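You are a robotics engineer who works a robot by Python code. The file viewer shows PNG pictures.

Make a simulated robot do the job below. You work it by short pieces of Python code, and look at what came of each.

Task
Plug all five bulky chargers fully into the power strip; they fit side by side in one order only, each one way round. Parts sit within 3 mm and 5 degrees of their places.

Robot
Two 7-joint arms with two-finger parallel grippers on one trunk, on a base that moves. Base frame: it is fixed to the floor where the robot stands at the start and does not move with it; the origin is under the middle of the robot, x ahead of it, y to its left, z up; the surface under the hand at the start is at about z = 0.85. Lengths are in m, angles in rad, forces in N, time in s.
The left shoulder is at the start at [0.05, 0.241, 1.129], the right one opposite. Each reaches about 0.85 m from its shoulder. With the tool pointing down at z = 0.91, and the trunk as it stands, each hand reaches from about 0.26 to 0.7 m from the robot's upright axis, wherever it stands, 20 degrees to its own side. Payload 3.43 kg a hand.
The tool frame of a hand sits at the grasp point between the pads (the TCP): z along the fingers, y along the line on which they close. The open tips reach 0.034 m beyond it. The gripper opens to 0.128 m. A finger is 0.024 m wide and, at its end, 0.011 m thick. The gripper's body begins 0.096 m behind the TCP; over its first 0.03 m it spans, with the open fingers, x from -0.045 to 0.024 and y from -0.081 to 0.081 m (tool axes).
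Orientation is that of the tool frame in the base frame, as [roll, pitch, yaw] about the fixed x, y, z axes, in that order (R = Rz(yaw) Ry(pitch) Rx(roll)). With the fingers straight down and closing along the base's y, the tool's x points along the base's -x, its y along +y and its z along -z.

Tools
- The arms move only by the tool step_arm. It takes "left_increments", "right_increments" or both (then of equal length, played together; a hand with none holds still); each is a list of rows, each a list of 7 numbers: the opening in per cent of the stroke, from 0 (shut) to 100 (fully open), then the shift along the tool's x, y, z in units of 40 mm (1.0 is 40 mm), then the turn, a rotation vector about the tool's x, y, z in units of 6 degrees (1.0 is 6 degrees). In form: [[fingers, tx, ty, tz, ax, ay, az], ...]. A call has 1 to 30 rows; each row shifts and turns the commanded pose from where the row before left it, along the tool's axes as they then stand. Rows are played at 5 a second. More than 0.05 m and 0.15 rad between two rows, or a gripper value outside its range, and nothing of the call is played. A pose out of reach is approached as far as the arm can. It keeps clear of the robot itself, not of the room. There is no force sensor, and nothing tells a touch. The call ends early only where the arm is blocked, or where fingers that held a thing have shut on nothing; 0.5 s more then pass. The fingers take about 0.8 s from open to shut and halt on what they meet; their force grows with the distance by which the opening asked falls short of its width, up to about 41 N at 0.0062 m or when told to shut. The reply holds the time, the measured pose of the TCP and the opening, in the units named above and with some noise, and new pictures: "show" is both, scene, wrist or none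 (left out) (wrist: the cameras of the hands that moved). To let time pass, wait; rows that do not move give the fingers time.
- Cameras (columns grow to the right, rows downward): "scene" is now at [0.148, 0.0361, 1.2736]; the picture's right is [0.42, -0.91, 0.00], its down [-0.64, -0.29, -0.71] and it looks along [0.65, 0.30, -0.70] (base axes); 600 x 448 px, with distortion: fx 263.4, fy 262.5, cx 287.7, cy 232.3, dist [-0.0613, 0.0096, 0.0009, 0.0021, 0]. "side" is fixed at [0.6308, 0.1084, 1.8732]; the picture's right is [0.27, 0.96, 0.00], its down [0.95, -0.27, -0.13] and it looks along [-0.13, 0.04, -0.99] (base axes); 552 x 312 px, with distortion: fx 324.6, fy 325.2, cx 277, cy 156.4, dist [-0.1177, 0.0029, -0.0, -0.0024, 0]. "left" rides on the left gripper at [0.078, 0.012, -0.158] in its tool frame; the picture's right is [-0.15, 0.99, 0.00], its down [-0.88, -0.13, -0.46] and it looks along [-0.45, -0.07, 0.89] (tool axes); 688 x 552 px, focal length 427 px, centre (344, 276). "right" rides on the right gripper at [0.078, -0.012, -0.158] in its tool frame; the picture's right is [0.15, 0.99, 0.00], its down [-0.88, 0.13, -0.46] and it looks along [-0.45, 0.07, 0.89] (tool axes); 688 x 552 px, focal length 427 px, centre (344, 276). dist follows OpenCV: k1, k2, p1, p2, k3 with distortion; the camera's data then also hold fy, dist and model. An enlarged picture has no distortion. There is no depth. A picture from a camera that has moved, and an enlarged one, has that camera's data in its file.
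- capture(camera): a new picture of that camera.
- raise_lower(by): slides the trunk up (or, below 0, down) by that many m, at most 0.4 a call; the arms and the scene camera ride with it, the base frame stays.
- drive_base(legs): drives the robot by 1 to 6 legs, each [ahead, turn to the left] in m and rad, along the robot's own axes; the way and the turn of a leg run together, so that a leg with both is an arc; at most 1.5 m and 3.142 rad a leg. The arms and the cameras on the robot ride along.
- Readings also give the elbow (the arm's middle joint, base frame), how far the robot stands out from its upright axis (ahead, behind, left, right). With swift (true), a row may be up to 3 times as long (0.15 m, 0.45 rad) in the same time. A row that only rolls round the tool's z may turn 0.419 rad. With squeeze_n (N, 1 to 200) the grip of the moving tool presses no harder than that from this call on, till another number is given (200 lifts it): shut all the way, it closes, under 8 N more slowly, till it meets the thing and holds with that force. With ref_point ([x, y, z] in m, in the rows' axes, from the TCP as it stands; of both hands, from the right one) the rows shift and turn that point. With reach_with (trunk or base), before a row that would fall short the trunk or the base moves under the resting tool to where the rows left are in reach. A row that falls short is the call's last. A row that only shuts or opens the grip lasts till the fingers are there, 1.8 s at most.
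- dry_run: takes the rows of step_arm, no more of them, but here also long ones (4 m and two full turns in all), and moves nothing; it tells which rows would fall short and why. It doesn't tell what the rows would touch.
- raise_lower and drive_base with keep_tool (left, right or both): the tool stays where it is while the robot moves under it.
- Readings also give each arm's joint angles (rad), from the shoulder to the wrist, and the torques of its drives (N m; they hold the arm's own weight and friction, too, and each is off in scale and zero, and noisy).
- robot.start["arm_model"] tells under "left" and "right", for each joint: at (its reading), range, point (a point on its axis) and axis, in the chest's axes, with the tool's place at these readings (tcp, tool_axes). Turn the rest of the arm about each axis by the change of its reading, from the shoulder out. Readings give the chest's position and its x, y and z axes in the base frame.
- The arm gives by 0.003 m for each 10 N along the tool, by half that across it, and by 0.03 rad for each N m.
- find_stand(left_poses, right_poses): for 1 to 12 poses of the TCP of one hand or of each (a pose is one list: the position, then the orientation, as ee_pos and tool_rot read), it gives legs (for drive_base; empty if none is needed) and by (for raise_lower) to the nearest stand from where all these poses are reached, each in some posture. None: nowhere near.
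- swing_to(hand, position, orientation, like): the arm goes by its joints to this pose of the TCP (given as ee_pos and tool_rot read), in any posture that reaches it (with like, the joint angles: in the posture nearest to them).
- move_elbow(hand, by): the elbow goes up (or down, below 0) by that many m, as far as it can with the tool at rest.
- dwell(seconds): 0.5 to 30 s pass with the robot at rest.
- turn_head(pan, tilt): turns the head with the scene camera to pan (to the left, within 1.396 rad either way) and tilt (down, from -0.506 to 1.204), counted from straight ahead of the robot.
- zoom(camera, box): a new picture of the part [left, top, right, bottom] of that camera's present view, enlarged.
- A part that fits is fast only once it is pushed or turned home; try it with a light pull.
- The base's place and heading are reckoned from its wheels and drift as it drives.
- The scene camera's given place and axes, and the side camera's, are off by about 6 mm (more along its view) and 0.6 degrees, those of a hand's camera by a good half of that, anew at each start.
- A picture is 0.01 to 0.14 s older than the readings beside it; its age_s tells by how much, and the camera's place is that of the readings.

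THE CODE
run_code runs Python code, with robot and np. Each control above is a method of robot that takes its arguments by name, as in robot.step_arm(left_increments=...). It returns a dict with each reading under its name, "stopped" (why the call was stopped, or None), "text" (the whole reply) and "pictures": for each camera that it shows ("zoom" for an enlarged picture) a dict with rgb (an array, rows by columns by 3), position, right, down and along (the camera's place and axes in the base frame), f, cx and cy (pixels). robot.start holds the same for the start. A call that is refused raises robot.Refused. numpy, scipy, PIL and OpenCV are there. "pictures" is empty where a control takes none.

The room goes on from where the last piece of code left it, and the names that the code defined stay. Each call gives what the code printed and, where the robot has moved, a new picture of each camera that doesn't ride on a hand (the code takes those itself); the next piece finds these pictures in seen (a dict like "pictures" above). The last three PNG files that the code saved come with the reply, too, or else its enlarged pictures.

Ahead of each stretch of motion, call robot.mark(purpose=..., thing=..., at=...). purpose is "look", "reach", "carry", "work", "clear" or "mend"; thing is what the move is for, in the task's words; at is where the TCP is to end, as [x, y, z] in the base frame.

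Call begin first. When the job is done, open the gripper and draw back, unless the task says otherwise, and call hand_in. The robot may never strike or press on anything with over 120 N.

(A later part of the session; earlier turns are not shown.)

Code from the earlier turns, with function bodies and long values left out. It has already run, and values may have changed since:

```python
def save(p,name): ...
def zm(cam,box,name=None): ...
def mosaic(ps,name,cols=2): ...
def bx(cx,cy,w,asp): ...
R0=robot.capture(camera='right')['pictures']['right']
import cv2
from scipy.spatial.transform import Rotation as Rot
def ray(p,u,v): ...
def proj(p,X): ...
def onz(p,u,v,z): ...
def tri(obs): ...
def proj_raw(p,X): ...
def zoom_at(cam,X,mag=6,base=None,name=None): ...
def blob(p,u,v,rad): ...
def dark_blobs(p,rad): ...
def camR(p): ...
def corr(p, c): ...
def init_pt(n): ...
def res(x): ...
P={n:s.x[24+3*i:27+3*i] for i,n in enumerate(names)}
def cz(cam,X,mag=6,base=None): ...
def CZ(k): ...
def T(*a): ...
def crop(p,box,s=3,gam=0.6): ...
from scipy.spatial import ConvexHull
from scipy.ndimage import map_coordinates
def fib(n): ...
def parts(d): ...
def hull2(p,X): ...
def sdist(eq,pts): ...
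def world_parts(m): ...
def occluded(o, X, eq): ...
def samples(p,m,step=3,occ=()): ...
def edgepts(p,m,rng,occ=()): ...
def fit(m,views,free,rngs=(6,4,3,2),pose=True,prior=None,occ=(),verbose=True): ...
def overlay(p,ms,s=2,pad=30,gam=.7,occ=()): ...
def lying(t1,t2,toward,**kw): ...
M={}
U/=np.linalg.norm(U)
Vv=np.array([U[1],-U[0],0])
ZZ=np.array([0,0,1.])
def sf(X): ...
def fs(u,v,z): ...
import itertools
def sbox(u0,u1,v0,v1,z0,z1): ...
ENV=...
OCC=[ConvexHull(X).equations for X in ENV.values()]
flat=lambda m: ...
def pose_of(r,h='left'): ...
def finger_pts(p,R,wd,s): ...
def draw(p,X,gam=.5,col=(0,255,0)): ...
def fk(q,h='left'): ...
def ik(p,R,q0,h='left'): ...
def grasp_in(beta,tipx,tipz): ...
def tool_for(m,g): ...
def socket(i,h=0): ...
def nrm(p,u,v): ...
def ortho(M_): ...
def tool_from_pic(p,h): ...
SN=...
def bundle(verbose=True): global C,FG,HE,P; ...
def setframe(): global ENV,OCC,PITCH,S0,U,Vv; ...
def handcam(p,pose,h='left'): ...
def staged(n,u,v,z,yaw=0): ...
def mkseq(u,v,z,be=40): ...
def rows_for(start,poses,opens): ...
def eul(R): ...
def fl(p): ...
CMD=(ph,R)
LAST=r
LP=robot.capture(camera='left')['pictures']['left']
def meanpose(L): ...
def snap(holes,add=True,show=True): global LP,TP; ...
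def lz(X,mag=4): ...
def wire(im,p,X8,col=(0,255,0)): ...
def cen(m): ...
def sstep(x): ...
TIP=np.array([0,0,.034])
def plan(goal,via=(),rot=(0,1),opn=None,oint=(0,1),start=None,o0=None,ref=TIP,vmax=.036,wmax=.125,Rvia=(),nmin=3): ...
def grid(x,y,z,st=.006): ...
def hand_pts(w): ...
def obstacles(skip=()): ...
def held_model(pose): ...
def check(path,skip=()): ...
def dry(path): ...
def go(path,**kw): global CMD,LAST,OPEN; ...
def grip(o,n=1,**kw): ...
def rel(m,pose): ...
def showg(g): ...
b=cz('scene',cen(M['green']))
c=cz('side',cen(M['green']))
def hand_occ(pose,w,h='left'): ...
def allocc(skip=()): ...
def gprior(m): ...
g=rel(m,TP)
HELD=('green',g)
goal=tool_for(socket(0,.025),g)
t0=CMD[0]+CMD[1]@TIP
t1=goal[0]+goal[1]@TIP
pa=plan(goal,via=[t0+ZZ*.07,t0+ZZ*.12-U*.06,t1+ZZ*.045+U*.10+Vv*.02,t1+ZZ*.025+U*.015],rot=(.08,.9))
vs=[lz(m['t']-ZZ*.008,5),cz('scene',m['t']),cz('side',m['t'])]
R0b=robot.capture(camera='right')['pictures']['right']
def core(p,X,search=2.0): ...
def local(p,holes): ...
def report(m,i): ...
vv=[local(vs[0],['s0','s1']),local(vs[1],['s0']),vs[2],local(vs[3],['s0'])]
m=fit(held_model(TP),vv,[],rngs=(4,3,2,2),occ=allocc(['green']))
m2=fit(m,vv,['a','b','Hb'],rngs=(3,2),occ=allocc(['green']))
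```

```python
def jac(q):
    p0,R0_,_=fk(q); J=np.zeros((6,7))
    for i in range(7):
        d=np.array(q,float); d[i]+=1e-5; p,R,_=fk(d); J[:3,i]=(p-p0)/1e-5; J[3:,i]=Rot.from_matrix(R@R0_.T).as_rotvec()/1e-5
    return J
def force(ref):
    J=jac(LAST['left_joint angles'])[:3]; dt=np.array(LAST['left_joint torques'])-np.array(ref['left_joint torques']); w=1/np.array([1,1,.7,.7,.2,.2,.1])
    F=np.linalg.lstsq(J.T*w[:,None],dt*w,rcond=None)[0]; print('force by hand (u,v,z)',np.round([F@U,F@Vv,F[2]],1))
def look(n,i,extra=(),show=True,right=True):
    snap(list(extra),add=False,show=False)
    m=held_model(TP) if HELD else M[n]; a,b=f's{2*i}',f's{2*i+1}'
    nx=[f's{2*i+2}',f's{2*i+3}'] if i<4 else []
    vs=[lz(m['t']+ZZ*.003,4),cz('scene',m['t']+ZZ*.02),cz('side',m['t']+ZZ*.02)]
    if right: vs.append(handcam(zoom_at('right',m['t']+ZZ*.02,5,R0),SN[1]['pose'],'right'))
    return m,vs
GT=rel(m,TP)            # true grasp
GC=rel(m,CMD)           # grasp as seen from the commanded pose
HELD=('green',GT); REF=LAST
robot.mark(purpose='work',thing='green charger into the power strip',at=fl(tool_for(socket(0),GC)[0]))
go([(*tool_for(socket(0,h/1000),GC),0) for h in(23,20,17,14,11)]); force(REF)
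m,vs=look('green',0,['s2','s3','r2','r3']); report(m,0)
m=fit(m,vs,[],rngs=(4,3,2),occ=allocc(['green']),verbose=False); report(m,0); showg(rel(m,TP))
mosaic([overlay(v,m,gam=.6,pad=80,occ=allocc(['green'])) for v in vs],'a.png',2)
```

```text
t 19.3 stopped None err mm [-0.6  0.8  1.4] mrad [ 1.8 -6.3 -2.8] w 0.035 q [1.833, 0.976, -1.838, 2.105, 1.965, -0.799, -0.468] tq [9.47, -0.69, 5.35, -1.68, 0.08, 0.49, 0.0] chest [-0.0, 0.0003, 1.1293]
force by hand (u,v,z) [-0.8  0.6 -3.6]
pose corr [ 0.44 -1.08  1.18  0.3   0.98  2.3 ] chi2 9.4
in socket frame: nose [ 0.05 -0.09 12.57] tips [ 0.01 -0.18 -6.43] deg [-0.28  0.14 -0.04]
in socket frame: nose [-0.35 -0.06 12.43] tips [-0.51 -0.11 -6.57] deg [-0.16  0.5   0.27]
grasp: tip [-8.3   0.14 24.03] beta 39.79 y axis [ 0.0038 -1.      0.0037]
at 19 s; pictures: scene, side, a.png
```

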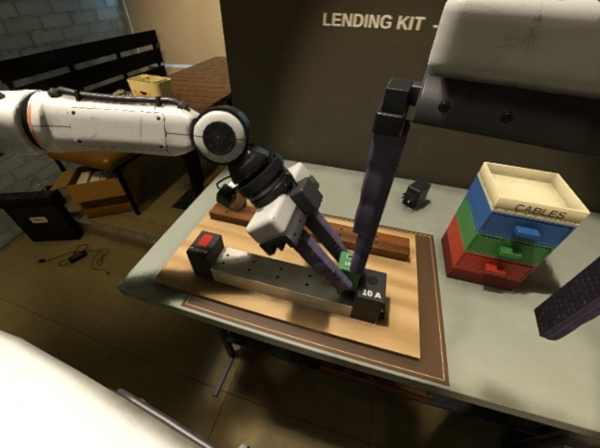

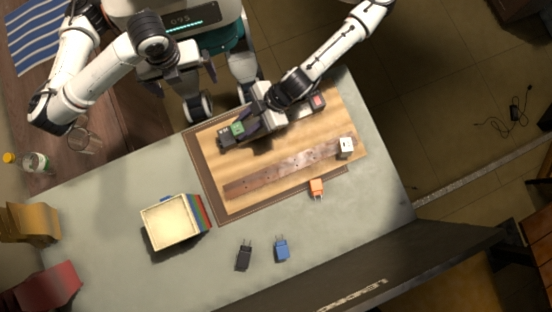

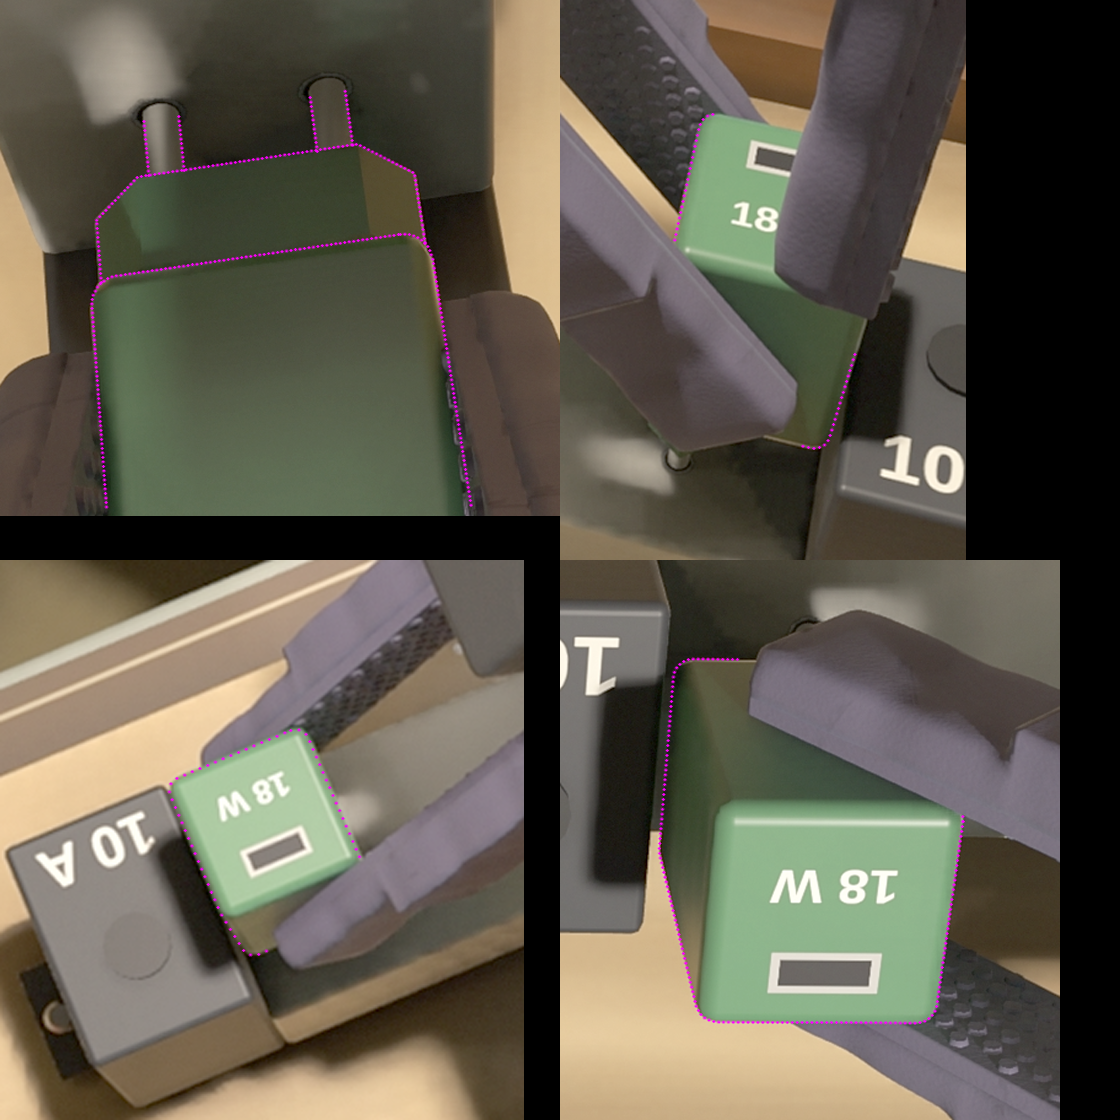

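```python
def at(i,h,du=0,dv=0):
    p,R=tool_for(socket(i,h/1000),GC); return (p+U*du/1000+Vv*dv/1000,R,0)
go([at(0,8),at(0,5),at(0,2),at(0,-1,-.2),at(0,-3,-.4),at(0,-4.5,-.6)]); force(REF)
m,vs=look('green',0,['s2','s3','r2','r3']); report(m,0)
m=fit(m,vs,[],rngs=(6,4,3,2),occ=allocc(['green']),verbose=False); report(m,0); showg(rel(m,TP))
mosaic([overlay(v,m,gam=.6,pad=80,occ=allocc(['green'])) for v in vs],'a.png',2)
```

```text
t 20.9 stopped None err mm [-0.5  0.2  6.1] mrad [ 1.8 -6.3 -3.8] w 0.035 q [1.803, 0.974, -1.847, 2.103, 1.939, -0.777, -0.475] tq [7.26, -2.12, 3.18, -1.03, -0.49, 0.29, 0.01] chest [-0.0013, 0.0003, 1.1292]
force by hand (u,v,z) [ -5.6   2.5 -12.2]
r3 out
pose corr [ 0.58  0.16 -0.13  0.12  0.05  0.76] chi2 1.7
in socket frame: nose [ 0.19 -0.1   0.32] tips [  0.13  -0.18 -18.68] deg [-0.26  0.19 -0.2 ]
in socket frame: nose [ 0.41 -0.1   0.47] tips [  0.6   -0.11 -18.53] deg [-0.04 -0.55  0.65]
grasp: tip [-8.47  0.3  23.9 ] beta 40.89 y axis [-0.0056 -1.      0.0054]
at 21 s; pictures: scene, side, a.png
```

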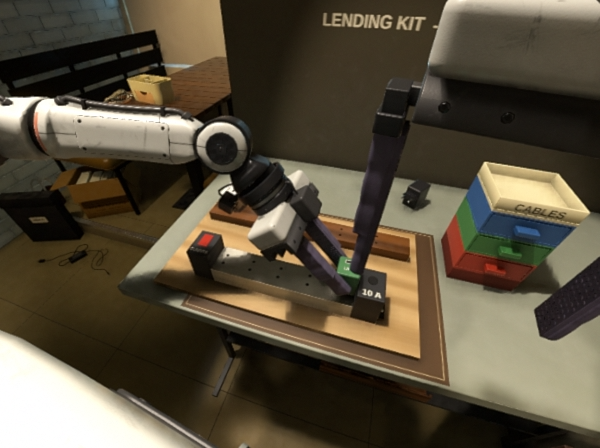

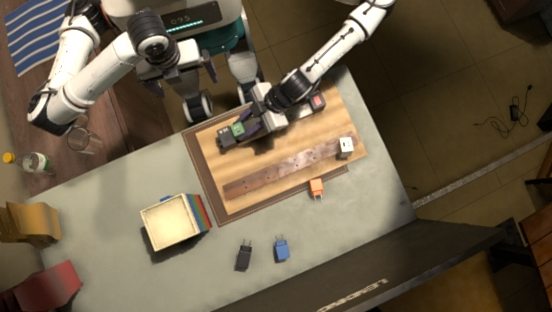

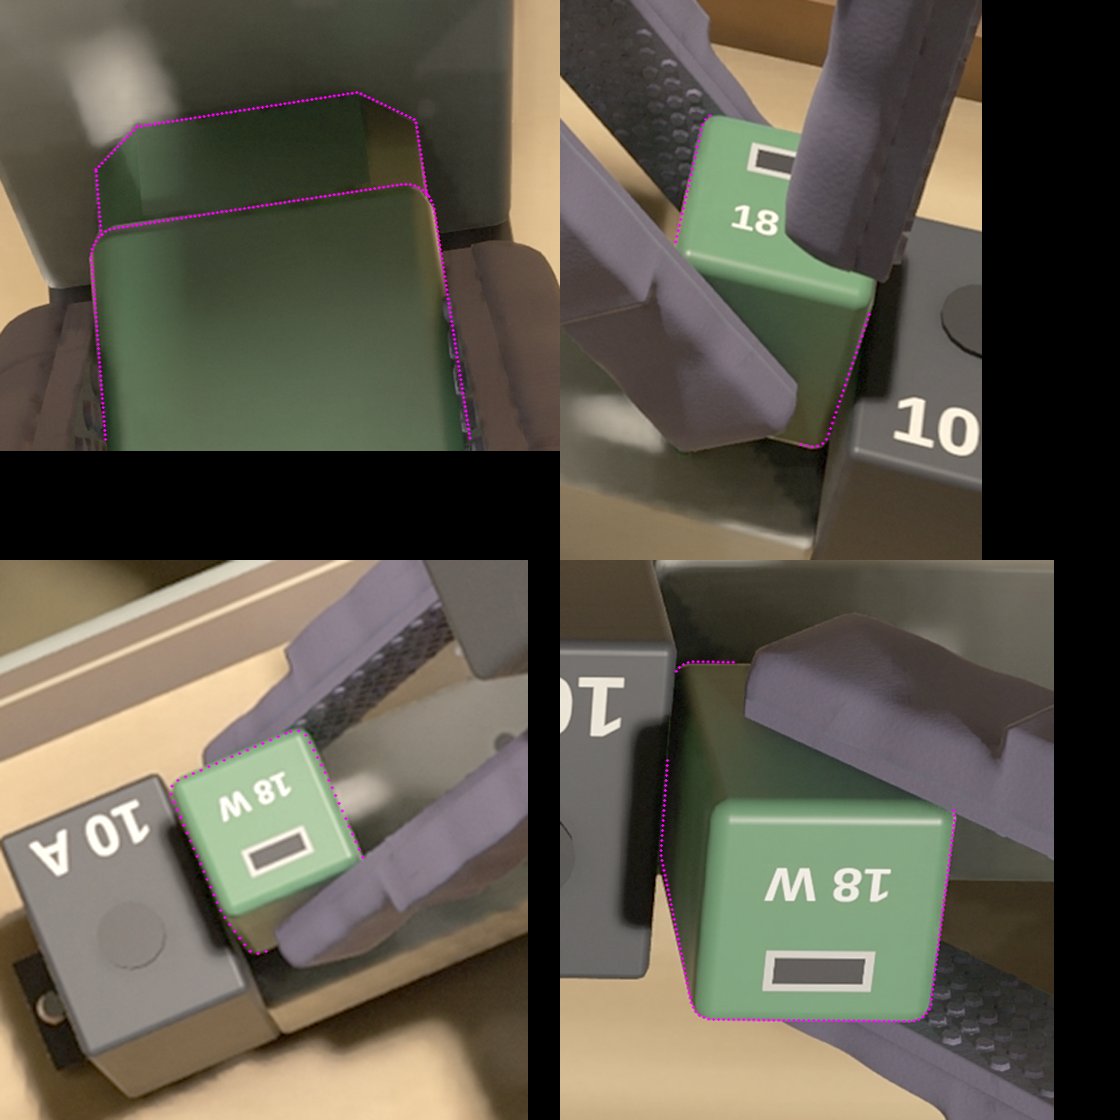

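```python
def gap(n,i,holes,ims=None):
    snap(holes,add=False,show=False); m=held_model(TP); report(m,i)
    v=lz(m['t']+ZZ*.003,4)
    def pr(mm):
        s=socket(i); d=s['R'].T@(mm['t']-s['t']); return [d[0]/5e-5]+list(Rot.from_matrix(s['R'].T@mm['R']).as_rotvec()/.001)
    m=fit(m,[v],[],rngs=(5,3,2),occ=allocc([n]),verbose=False,prior=pr); report(m,i)
    if ims is not None: ims.append(crop(v,[0,0,700,700],1,.6))
    return m
ims=[]
go([at(0,-6,-.7),at(0,-7.5,-.9)]); force(REF); gap('green',0,['s2','s3','r2'],ims)
go([at(0,-3,-.3),at(0,0),at(0,1.2)]); force(REF); gap('green',0,['s2','s3','r2'],ims)
mosaic(ims,'a.png')
```

```text
t 21.4 stopped None err mm [-0.5  0.5  8.6] mrad [-0.5 -4.3 -5.7] w 0.035 q [1.801, 0.974, -1.847, 2.101, 1.939, -0.777, -0.475] tq [6.06, -2.48, 2.24, -1.1, -0.55, -0.09, -0.08] chest [-0.0015, 0.0003, 1.1293]
force by hand (u,v,z) [ -5.8   2.3 -14.9]
pose corr [ 0.42 -0.28 -0.21  0.06  0.1   0.67] chi2 1.8
in socket frame: nose [ 0.25 -0.08 -0.02] tips [  0.16  -0.15 -19.02] deg [-0.22  0.27 -0.2 ]
in socket frame: nose [ 0.05  0.02 -0.19] tips [  0.05  -0.02 -19.19] deg [-0.09  0.02 -0.02]
t 22.3 stopped None err mm [-0.2 -0.8 -0. ] mrad [ 7.3 -2.5 -5.4] w 0.035 q [1.805, 0.97, -1.843, 2.103, 1.936, -0.785, -0.464] tq [12.49, -1.41, 8.48, -1.66, 0.52, 1.45, 0.14] chest [0.0, 0.0019, 1.1296]
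force by hand (u,v,z) [-1.  -0.1  4.1]
pose corr [-0.4   0.45  0.3   0.33  0.86  1.65] chi2 2.8
in socket frame: nose [-0.03 -0.15 -0.31] tips [  0.05  -0.2  -19.31] deg [-0.17 -0.24 -0.16]
in socket frame: nose [ 0.06 -0.11 -0.15] tips [  0.05  -0.15 -19.15] deg [-0.13  0.02  0.  ]
at 22 s; pictures: scene, side, a.png
```

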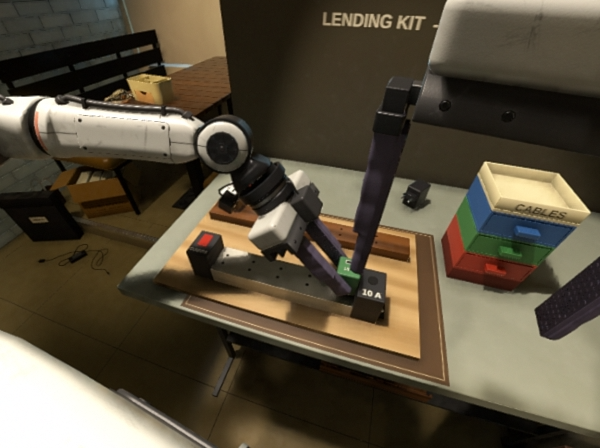

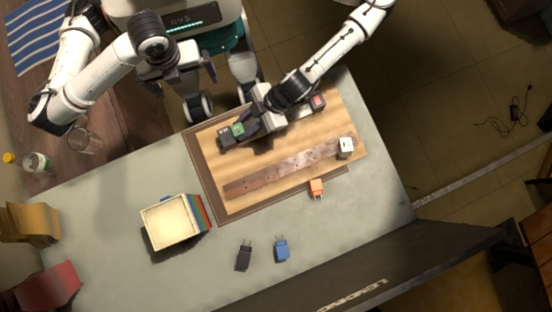

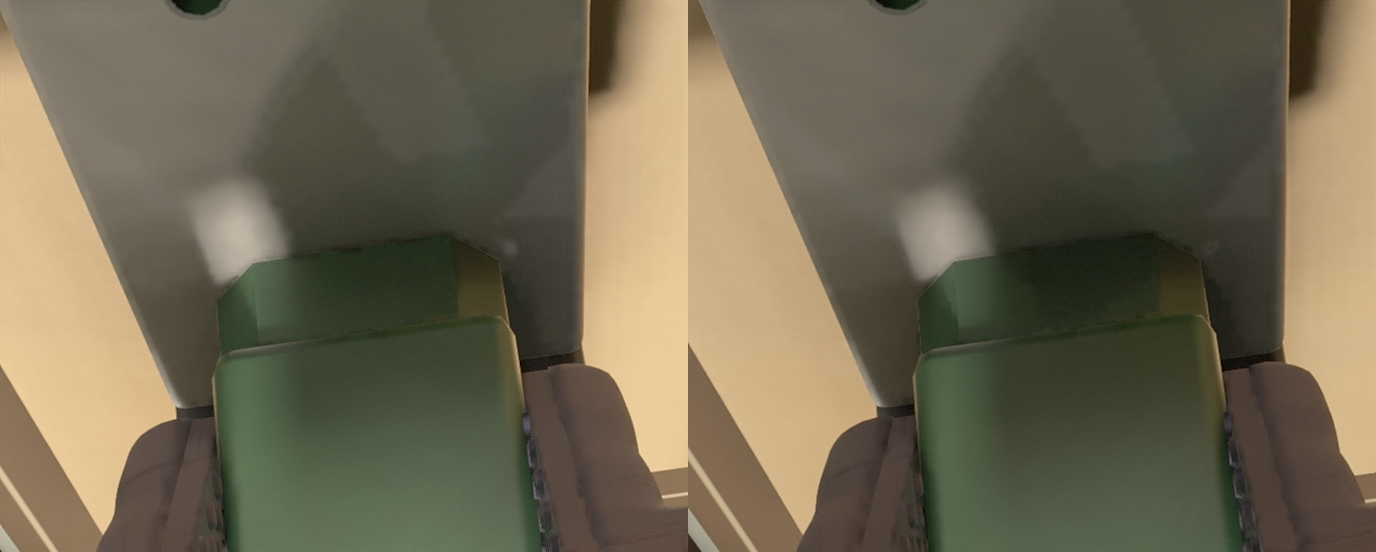

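```python
def seated(n,i): M[n]=dict(**socket(i),d=M[n]['d'])
seated('green',0); HELD=None
ENV['switch']=sbox(121,161.7,-29.2,29.2,-38,30)
M['blue']['d']['b']=.0145
GB=grasp_in(133,-.022,.040); fin=tool_for(M['blue'],GB)
pre=(fin[0]-fin[1][:,2]*.075+ZZ*.01,fin[1])
t0=CMD[0]+CMD[1]@TIP; t1=pre[0]+pre[1]@TIP; zb=-CMD[1][:,2]
pa=plan(pre,via=[t0+zb*.05+ZZ*.02,t0+zb*.09+ZZ*.06+Vv*.03,t1-fin[1][:,2]*.08],rot=(.15,.9),opn=.062,o0=.054)
check(pa); dry(pa)
```

```text
fing green0:9 green0:7 green0:28 green0:42 green0:48 green0:50 green0:54 green0:63 green0:77 fuse:80 fuse:90 fuse:103 rail:106 blue1:92 blue1:71 blue1:49 blue1:36 blue1:33
body switch:70 switch:92 switch:123 switch:139 switch:147 switch:151 switch:153 switch:154 green0:145 green0:139 green0:134 green0:129 green0:109 green0:101 fuse:104 fuse:92 fuse:92 green1:93
18 rows; every row is in reach
at 22 s; pictures: scene, side
```

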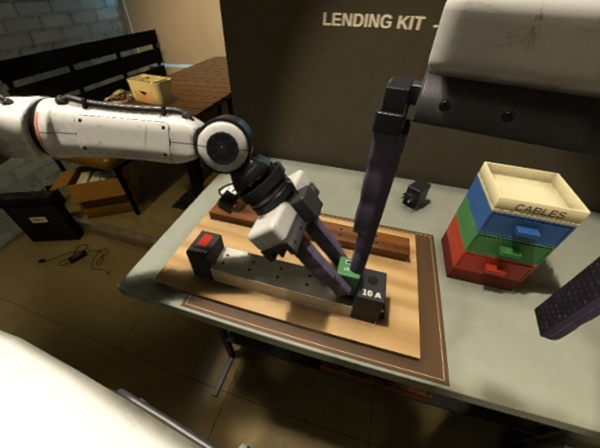

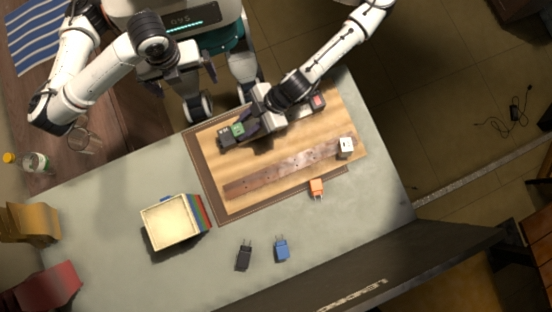

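```python
robot.mark(purpose='clear',thing='green charger',at=fl(CMD[0]))
grip(.054)
robot.mark(purpose='reach',thing='blue charger',at=fl(fin[0]))
go(pa)
snap([],add=False)
vb=[lz(cen(M['blue']),3.5),cz('side',cen(M['blue']))]
vk=[lz(cen(M['black']),3.5),cz('side',cen(M['black'])),cz('scene',cen(M['black']))]
mosaic([overlay(v,M['blue'],pad=60) for v in vb]+[overlay(vk[0],M['black'],pad=60),LP],'a.png')
```

```text
t 23.2 stopped None err mm [ 0.4 -1.6  1.6] mrad [-4.2  0.7 -2.4] w 0.0538 q [1.799, 0.974, -1.836, 2.096, 1.951, -0.785, -0.478] tq [10.23, -0.36, 6.62, -1.01, 0.29, 0.77, -0.06] chest [-0.0001, 0.0019, 1.1298]
t 27.1 stopped None err mm [ 0.5 -0.6  2.4] mrad [ 2.1  1.4 -6.6] w 0.0628 q [1.798, 0.246, -1.967, 1.145, 1.26, -0.89, 1.065] tq [16.94, 0.81, 5.53, -2.56, -0.65, 0.5, 0.05] chest [0.0017, 0.0007, 1.1284]
pose corr [0. 0. 0. 0. 0. 0.] chi2 0.0
at 27 s; pictures: scene, side, a.png
```

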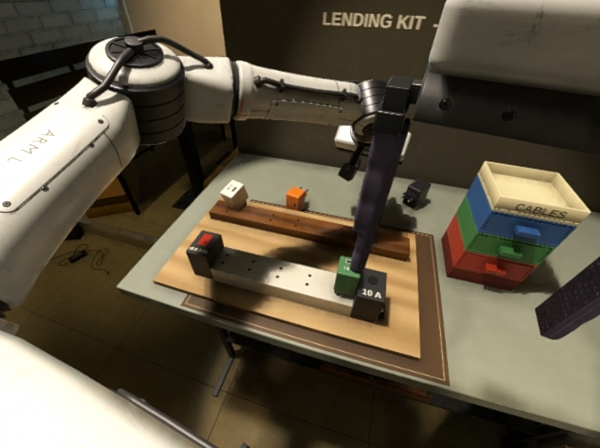

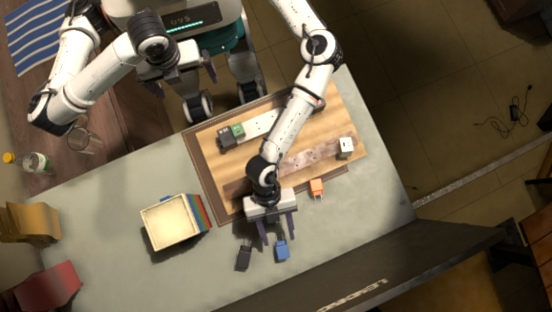

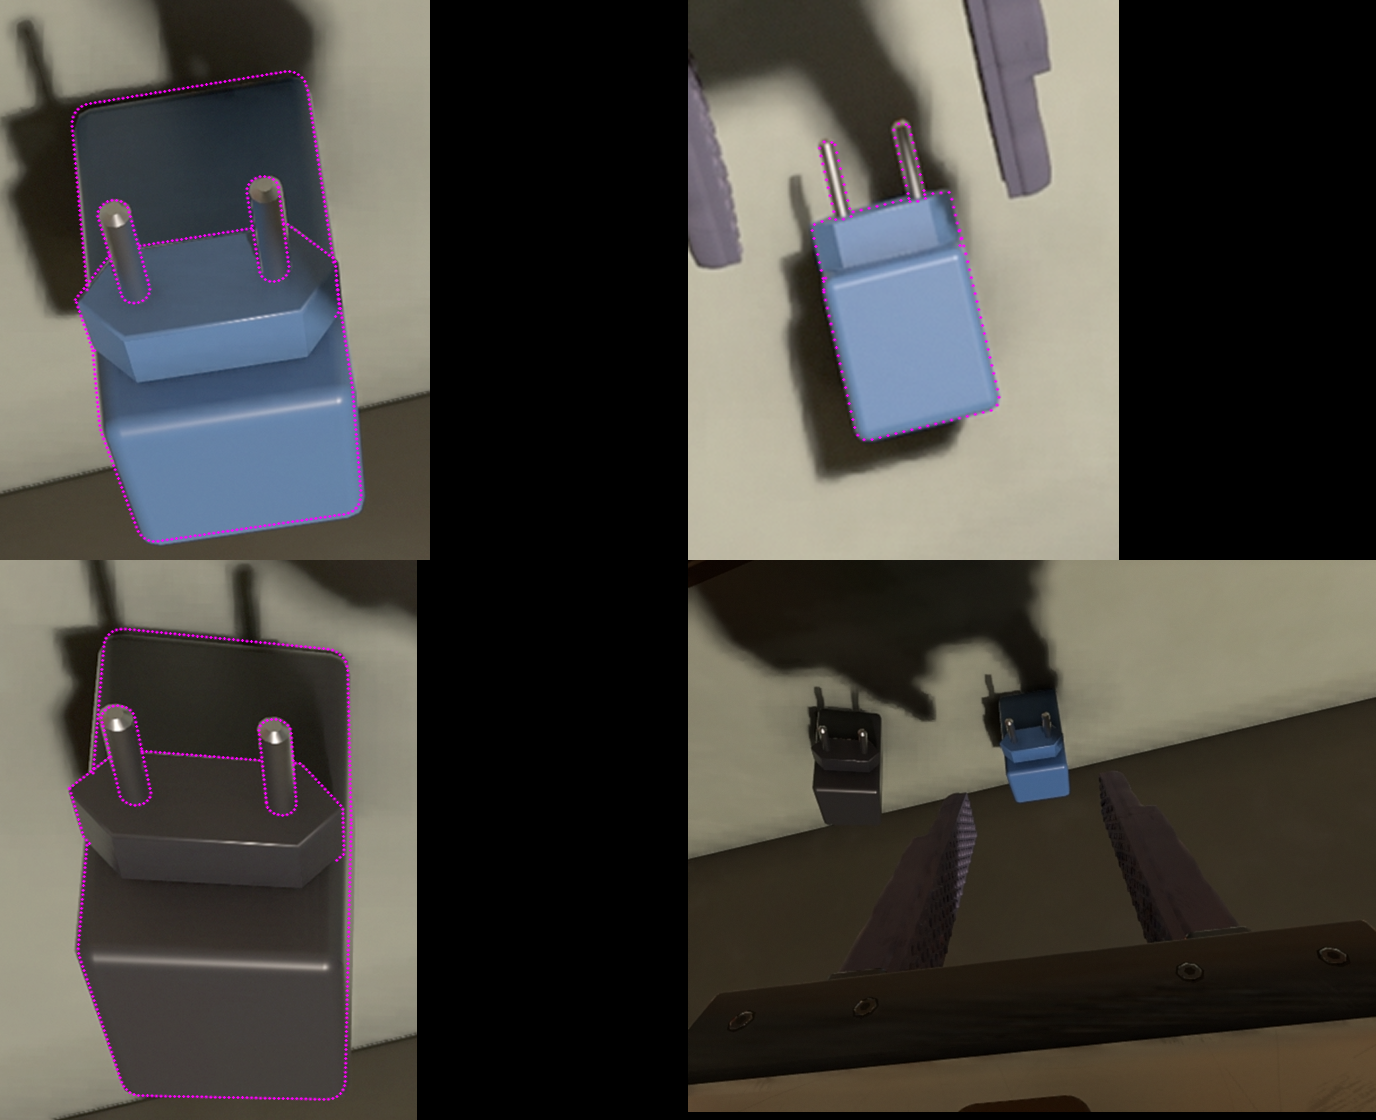

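```python
for n in M: M[n]['d']['W']=.036
M['blue']['d']['a']=.0418; M['black']['d']['a']=.0365
M['blue']=fit(M['blue'],vb,['a','b','Hb'],rngs=(4,3,2),prior=flat,occ=allocc(['blue']))
M['black']=fit(M['black'],vk,['a','b','Hb'],rngs=(4,3,2),prior=flat,occ=allocc(['black']))
for n in('blue','black'): print(n,M[n]['t'][2]-M[n]['d']['a'])
fin=tool_for(M['blue'],GB)
pa=plan(fin,opn=.052,vmax=.025); check(pa); dry(pa)
go(pa); grip(0)
snap([],add=False)
vb=[lz(cen(M['blue']),2.5),cz('side',cen(M['blue']))]
m=fit(M['blue'],vb,[],rngs=(8,5,3,2),prior=flat,occ=allocc(['blue'])); g=rel(m,TP); showg(g); print(m['t']-M['blue']['t'])
mosaic([overlay(v,m,pad=60) for v in vb],'a.png')
```

```text
rms 0.587 721 t [0.7584 0.0886 0.8936] {'a': np.float64(42.2), 'b': np.float64(14.4), 'W': 36.0, 'Hb': np.float64(40.1), 'Hn': 12.0, 'r': 3.0, 'ny': 17.8, 'nx': 6.9, 'nf': 11.9, 'Lp': 19.0, 'pr': 2.0}
[[-0.0004  0.0042  1.    ]
 [-0.0423 -0.9991  0.0042]
 [ 0.9991 -0.0423  0.0006]]
rms 0.596 927 t [ 0.7454 -0.0138  0.8879] {'a': np.float64(36.6), 'b': np.float64(19.9), 'W': 36.0, 'Hb': np.float64(52.4), 'Hn': 12.0, 'r': 3.0, 'ny': 17.8, 'nx': 6.9, 'nf': 11.9, 'Lp': 19.0, 'pr': 2.0}
[[ 0.0009  0.0029  1.    ]
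 [-0.4434 -0.8963  0.003 ]
 [ 0.8963 -0.4434  0.0005]]
blue 0.8513083131410272
black 0.8512841392700314
fing blue1:29 blue1:21 blue1:9 blue1:7 blue1:7 blue1:6
body green1:92 green1:92 rail:76 rail:60 rail:48 rail:45
6 rows; every row is in reach
t 28.7 stopped None err mm [-0.1 -0.5  0.6] mrad [-2.1  0.1  1.9] w 0.0539 q [1.595, 0.075, -1.948, 0.716, 1.326, -0.754, 0.852] tq [18.27, -0.4, 3.88, -2.59, -0.57, 0.62, 0.01] chest [-0.0006, -0.0003, 1.1293]
t 29.7 stopped None err mm [-0.1 -0.6  0.6] mrad [-0.6  0.1  0.3] w 0.0353 q [1.595, 0.075, -1.948, 0.716, 1.325, -0.754, 0.853] tq [18.81, 0.62, 3.99, -2.73, -0.4, 0.52, -0.04] chest [-0.0006, -0.0003, 1.1293]
pose corr [0. 0. 0. 0. 0. 0.] chi2 0.0
rms 0.618 637 t [0.7583 0.0886 0.8937] {'a': np.float64(42.2), 'b': np.float64(14.4), 'W': 36.0, 'Hb': np.float64(40.1), 'Hn': 12.0, 'r': 3.0, 'ny': 17.8, 'nx': 6.9, 'nf': 11.9, 'Lp': 19.0, 'pr': 2.0}
[[ 0.0027 -0.0005  1.    ]
 [-0.0447 -0.999  -0.0003]
 [ 0.999  -0.0447 -0.0027]]
grasp: tip [-20.86   0.16  40.36] beta 133.17 y axis [-0.005  -1.     -0.0029]
[-0.0001 -0.      0.0002]
at 30 s; pictures: scene, side, a.png
```

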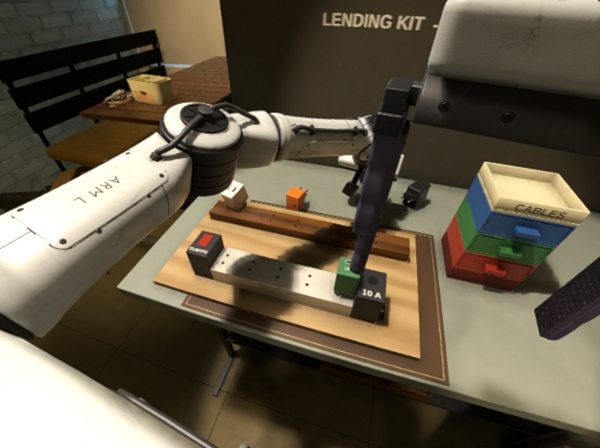

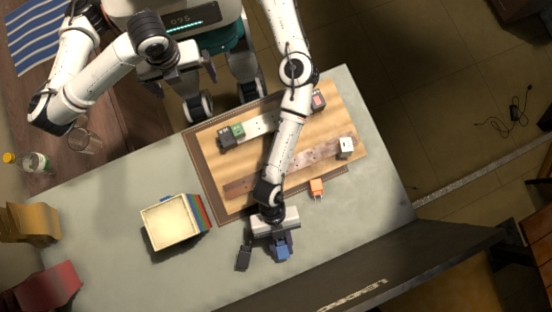

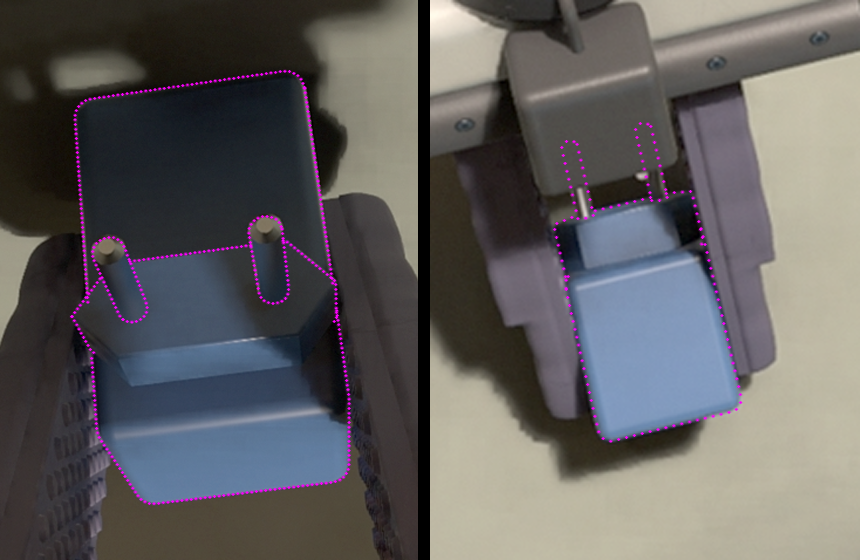

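```python
M['blue']=m; HELD=('blue',g)
SG=staged('blue',200,80,-36.5,yaw=-4); goal=tool_for(SG,g)
t0=CMD[0]+CMD[1]@TIP; t1=goal[0]+goal[1]@TIP
pa=plan(goal,via=[t0+ZZ*.07-Vv*.02,t0+ZZ*.12-Vv*.15+U*.05,t1+ZZ*.10-U*.07,t1+ZZ*.04-U*.005],rot=(.1,.85))
pa=pa[:-1]+[(pa[-1][0]+(pa[-2][0]-pa[-1][0])*.3,pa[-1][1],0),pa[-1]]
check(pa); dry(pa)
G2=grasp_in(42,-.012,.020)
pb=plan(tool_for(SG,G2),start=goal,o0=.05); dry(pa+pb)
```

```text
fing table:24 table:46 black1:63 black1:71 black1:86 rail:79 rail:85 orange0:83 orange0:79 orange0:80 switch:84 switch:71 switch:56 switch:44 switch:33 switch:23 switch:16 switch:17 board:15 board:13
body rail:55 rail:77 drawers:96 fuse:94 fuse:93 switch:102 switch:107 switch:111 switch:113 switch:113 switch:113 switch:110 switch:106 switch:100 white0:107 switch:89 switch:80 switch:73 switch:68 switch:67
load table:10 table:33 black1:58 black1:71 board:79 rail:66 rail:72 orange0:74 orange0:73 orange0:74 orange1:75 white1:70 switch:66 switch:54 white0:44 switch:34 rail:29 board:8 board:2 board:0
20 rows; every row is in reach
35 rows; every row is in reach
at 30 s; pictures: scene, side
```

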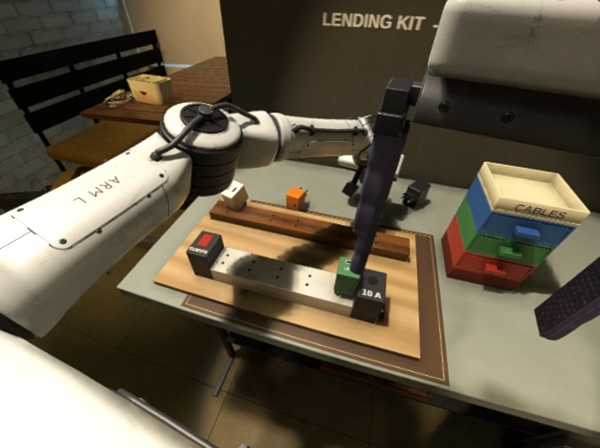

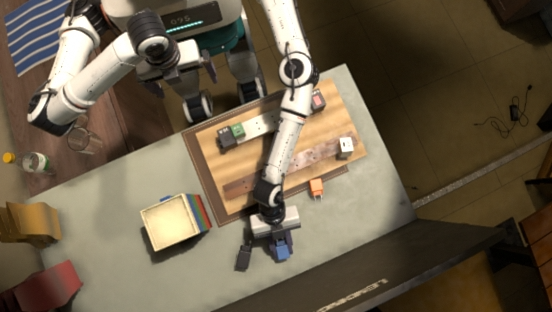

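```python
robot.mark(purpose='carry',thing='blue charger',at=fl(goal[0]))
go(pa)
snap([],add=False)
m=held_model(TP)
vb=[lz(cen(m),2.5),cz('side',cen(m)),cz('scene',cen(m))]
m=fit(m,vb,[],rngs=(6,4,3,2),occ=allocc(['blue'])); showg(rel(m,TP)); print(sf(m['t']),'bottom',sf(m['t'])[2]-m['d']['a']*1000)
mosaic([overlay(v,m,pad=60) for v in vb]+[LP],'a.png')
```

```text
t 34.1 stopped None err mm [-0.1 -0.6  1.3] mrad [-1.5 -1.8  1.5] w 0.0353 q [1.644, 1.319, -1.813, 1.438, 2.381, -1.33, -1.557] tq [9.38, -1.35, 6.94, -0.97, 0.93, 0.03, -0.04] chest [-0.0006, -0.0003, 1.129]
pose corr [0. 0. 0. 0. 0. 0.] chi2 0.0
rms 0.608 730 t [0.4505 0.3783 0.9068] {'a': np.float64(42.2), 'b': np.float64(14.4), 'W': 36.0, 'Hb': np.float64(40.1), 'Hn': 12.0, 'r': 3.0, 'ny': 17.8, 'nx': 6.9, 'nf': 11.9, 'Lp': 19.0, 'pr': 2.0}
[[-0.0059  0.0037  1.    ]
 [-0.9981 -0.0607 -0.0057]
 [ 0.0607 -0.9981  0.004 ]]
grasp: tip [-20.35   0.25  39.95] beta 132.97 y axis [-0.0084 -1.     -0.0026]
[200.3  79.5   6.6] bottom -35.64477014233452
at 34 s; pictures: scene, side, a.png
```

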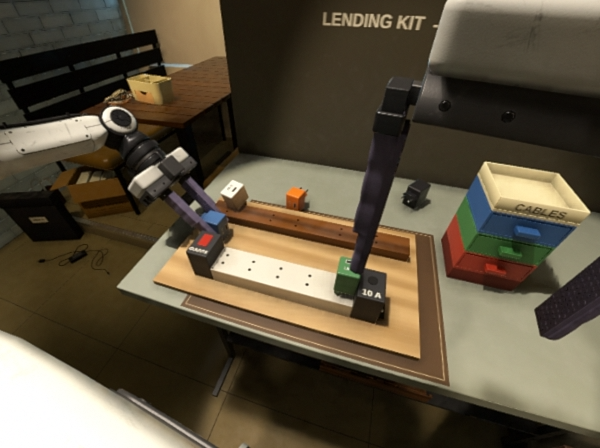

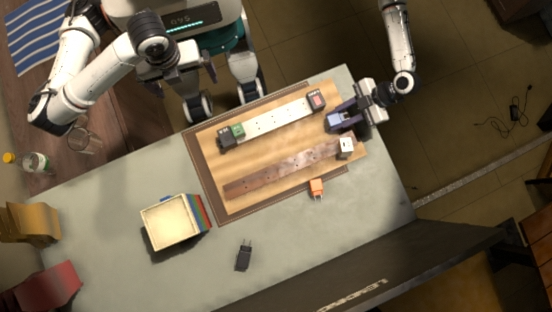

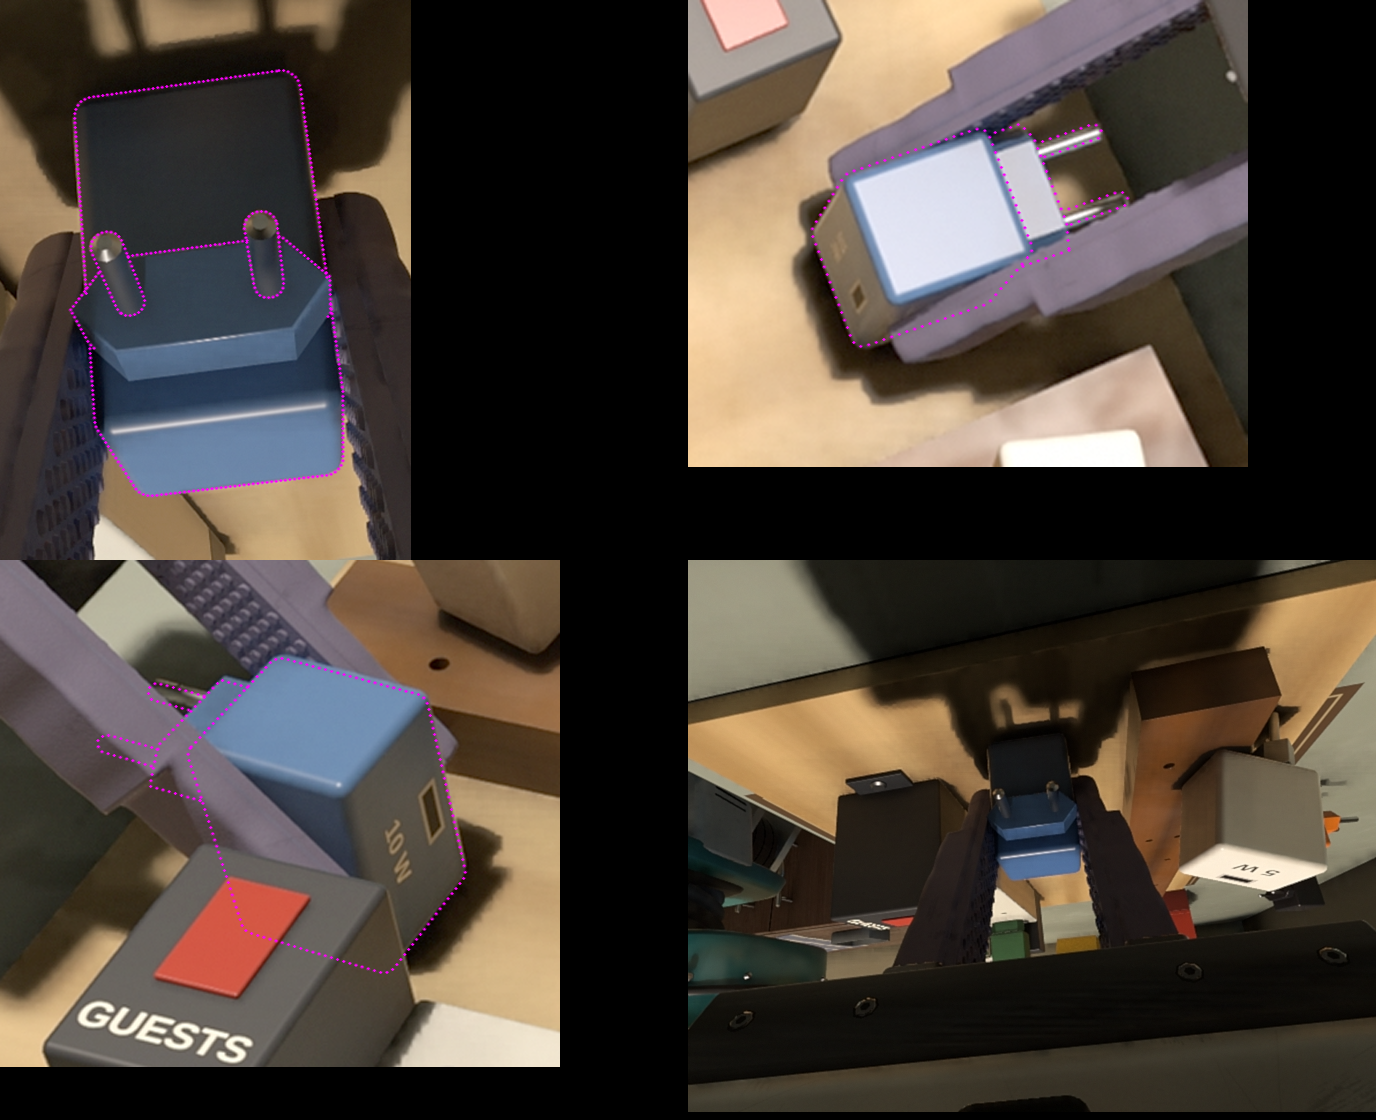

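```python
snap(['r8'],add=False)
VW=[lz(cen(M['white']),2.5),cz('scene',cen(M['white'])),cz('side',cen(M['white']))]
mw=fit(M['white'],VW,['a','b','Hb'],rngs=(5,3,2),occ=allocc(['white','blue']))
ow=[overlay(v,mw,pad=30) for v in VW[:1]]
SG['t']=m['t']-ZZ*.0004; M['blue']=SG; HELD=None
goal=tool_for(SG,G2)
robot.mark(purpose='reach',thing='blue charger',at=fl(goal[0]))
grip(.050)
pb=plan(goal,via=[(CMD[0]+CMD[1]@TIP+goal[0]+goal[1]@TIP)/2+ZZ*.004]); check(pb); dry(pb)
go(pb); grip(0)
snap(['r8'],add=False)
vb=[lz(cen(SG),2.5),cz('side',cen(SG)),cz('scene',cen(SG))]
m=fit(SG,vb,[],rngs=(8,5,3,2),occ=allocc(['blue']),prior=flat); g=rel(m,TP); showg(g); print(sf(m['t']))
mosaic([overlay(v,m,pad=60) for v in vb]+ow,'a.png')
```

```text
r8 [-10.5   -3.36  30.46  23.31   0.78] True
pose corr [ 0.68  0.05  0.39  0.   -0.09  0.01] chi2 0.6
rms 0.516 821 t [0.5612 0.351  0.8825] {'a': np.float64(31.2), 'b': np.float64(14.4), 'W': 36.0, 'Hb': np.float64(46.2), 'Hn': 12.0, 'r': 3.0, 'ny': 17.8, 'nx': 6.9, 'nf': 11.9, 'Lp': 19.0, 'pr': 2.0}
[[ 0.9487 -0.1703  0.2664]
 [ 0.1772  0.9842 -0.0018]
 [-0.2618  0.0489  0.9639]]
t 34.8 stopped None err mm [-0.1 -0.7  1.4] mrad [-1.5 -1.8  1.5] w 0.0502 q [1.644, 1.319, -1.813, 1.438, 2.382, -1.33, -1.557] tq [10.41, -0.44, 6.67, -0.59, 0.69, 0.05, -0.01] chest [-0.0006, -0.0003, 1.129]
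fing blue1:6 blue1:6 blue1:6 blue1:6 blue1:7 blue1:6 switch:6 switch:5 switch:5 switch:5 switch:4 switch:4 switch:3 switch:3 switch:3
body blue1:61 blue1:64 switch:70 switch:74 switch:79 white0:85 white0:86 white0:85 switch:77 switch:67 switch:55 switch:49 switch:45 switch:42 switch:43
15 rows; every row is in reach
t 38.3 stopped None err mm [ 0.4 -0.7  0.2] mrad [-2.8  0.2 -1.1] w 0.0502 q [1.873, 0.543, -2.149, 1.73, 1.436, -1.894, -0.424] tq [13.72, 0.14, 5.14, -1.83, -0.3, -0.78, 0.02] chest [-0.0006, -0.0003, 1.1295]
t 39.3 stopped None err mm [ 0.2 -0.6  0.2] mrad [-2.7 -0.6 -2. ] w 0.0351 q [1.873, 0.543, -2.149, 1.731, 1.436, -1.894, -0.424] tq [13.8, -0.47, 5.17, -2.1, -0.43, -0.71, -0.05] chest [-0.0006, -0.0003, 1.1295]
r8 [-8.1  15.07 27.22 29.27  0.95] True
pose corr [ 0.71  1.02  0.62  0.11 -0.14  0.09] chi2 2.0
rms 0.695 564 t [0.4508 0.3788 0.9049] {'a': np.float64(42.2), 'b': np.float64(14.4), 'W': 36.0, 'Hb': np.float64(40.1), 'Hn': 12.0, 'r': 3.0, 'ny': 17.8, 'nx': 6.9, 'nf': 11.9, 'Lp': 19.0, 'pr': 2.0}
[[ 0.0007 -0.0002  1.    ]
 [-0.9959 -0.0903  0.0007]
 [ 0.0903 -0.9959 -0.0002]]
grasp: tip [-9.31 -0.66 20.1 ] beta 42.13 y axis [ 0.002  -0.9995  0.0321]
[200.7  79.8   4.6]
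at 39 s; pictures: scene, side, a.png
```

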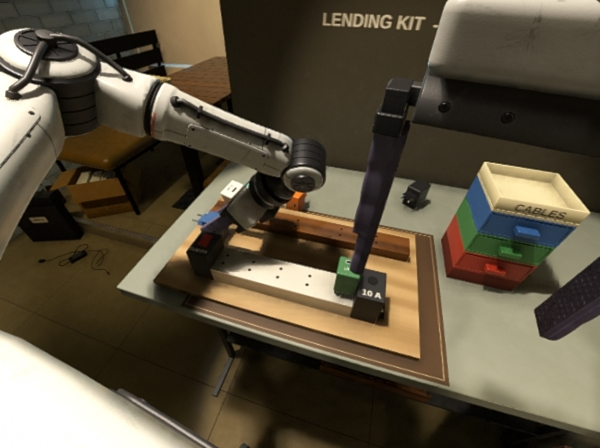

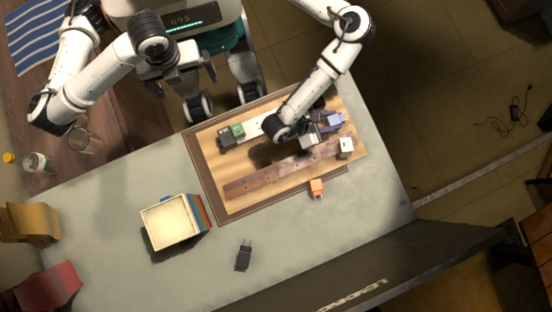

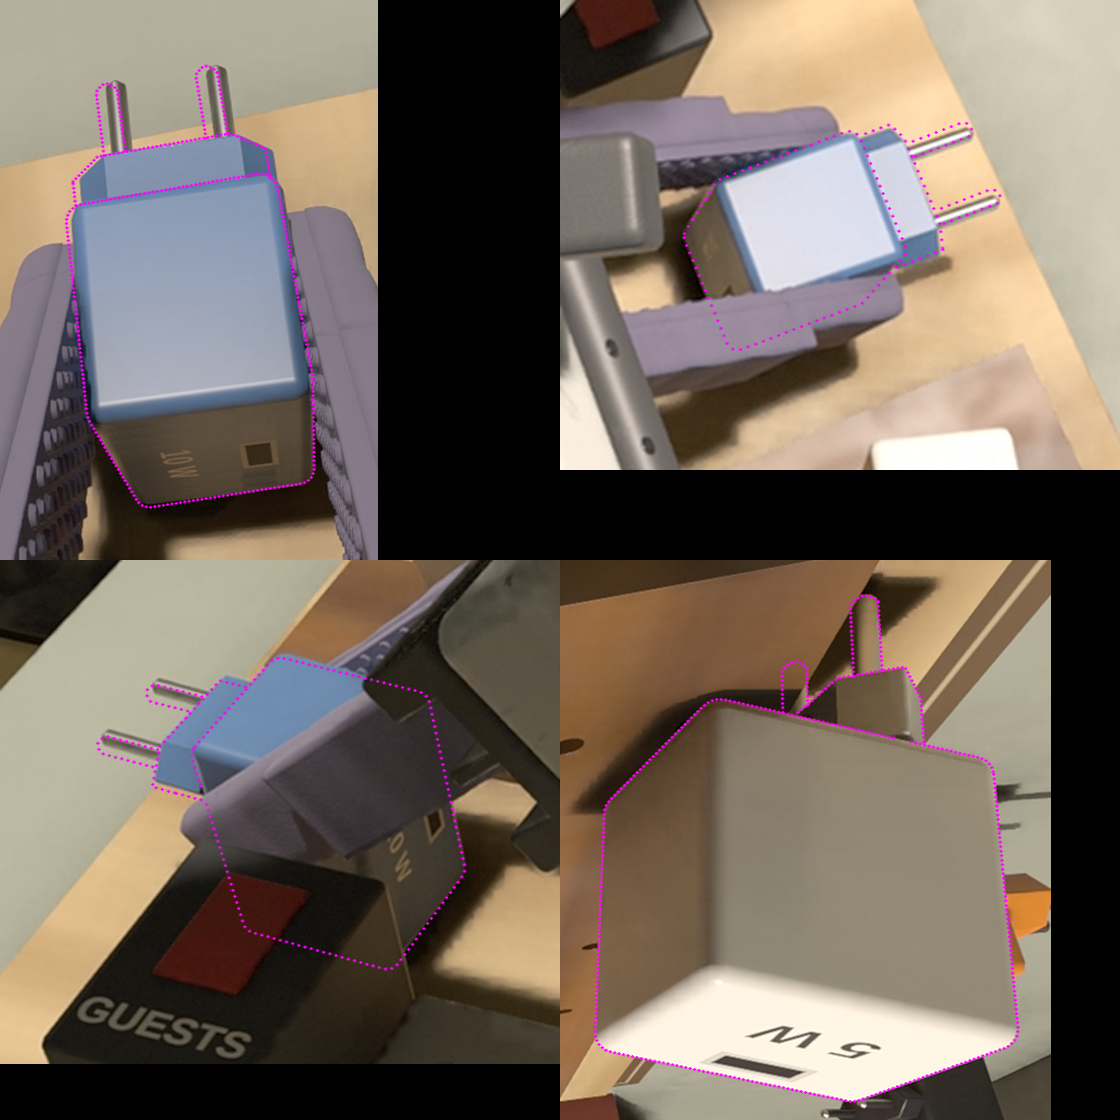

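```python
M['white']=mw
def inhand(m): g=rel(m,TP); return gprior(m)+[(g[0]+g[1]@TIP)[1]/.0001]
HELD=('blue',grasp_in(42,-.011,.0195))
m=fit(held_model(TP),vb,[],rngs=(5,3,2,2),occ=allocc(['blue']),prior=lambda m:flat(m)+inhand(m)); g=rel(m,TP); showg(g); print(sf(m['t']))
mosaic([overlay(v,m,pad=60) for v in vb],'a.png')
M['blue']=m; HELD=('blue',g)
goal=tool_for(socket(1,.024),g); goal=(goal[0]+U*.003,goal[1])
t0=CMD[0]+CMD[1]@TIP; t1=goal[0]+goal[1]@TIP
pa=plan(goal,via=[t0+ZZ*.06,t0+ZZ*.11-U*.05,t1+ZZ*.035+U*.10+Vv*.02,t1+ZZ*.015+U*.035],rot=(.08,.88)); check(pa); dry(pa)
```

```text
rms 0.621 748 t [0.4521 0.3786 0.9054] {'a': np.float64(42.2), 'b': np.float64(14.4), 'W': 36.0, 'Hb': np.float64(40.1), 'Hn': 12.0, 'r': 3.0, 'ny': 17.8, 'nx': 6.9, 'nf': 11.9, 'Lp': 19.0, 'pr': 2.0}
[[ 0.0005 -0.0042  1.    ]
 [-0.9981 -0.0609  0.0003]
 [ 0.0609 -0.9981 -0.0042]]
grasp: tip [-9.72  0.07 19.91] beta 42.34 y axis [ 0.0015 -1.      0.0026]
[200.4  81.1   5.1]
fing switch:10 switch:17 switch:23 switch:40 switch:48 switch:54 switch:57 switch:58 switch:59 switch:57 switch:53 switch:53 switch:61 switch:67 strip:59 strip:47 green0:35 green0:28
body switch:50 switch:64 switch:88 switch:119 switch:141 switch:157 switch:170 switch:180 switch:187 switch:185 switch:177 switch:167 switch:155 switch:137 switch:108 switch:87 switch:78 switch:75
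load board:8 switch:29 switch:28 switch:25 switch:24 switch:27 switch:30 switch:32 switch:39 switch:33 switch:27 switch:39 strip:44 strip:37 strip:29 strip:17 strip:8 green0:4
18 rows; every row is in reach
at 39 s; pictures: scene, side, a.png
```

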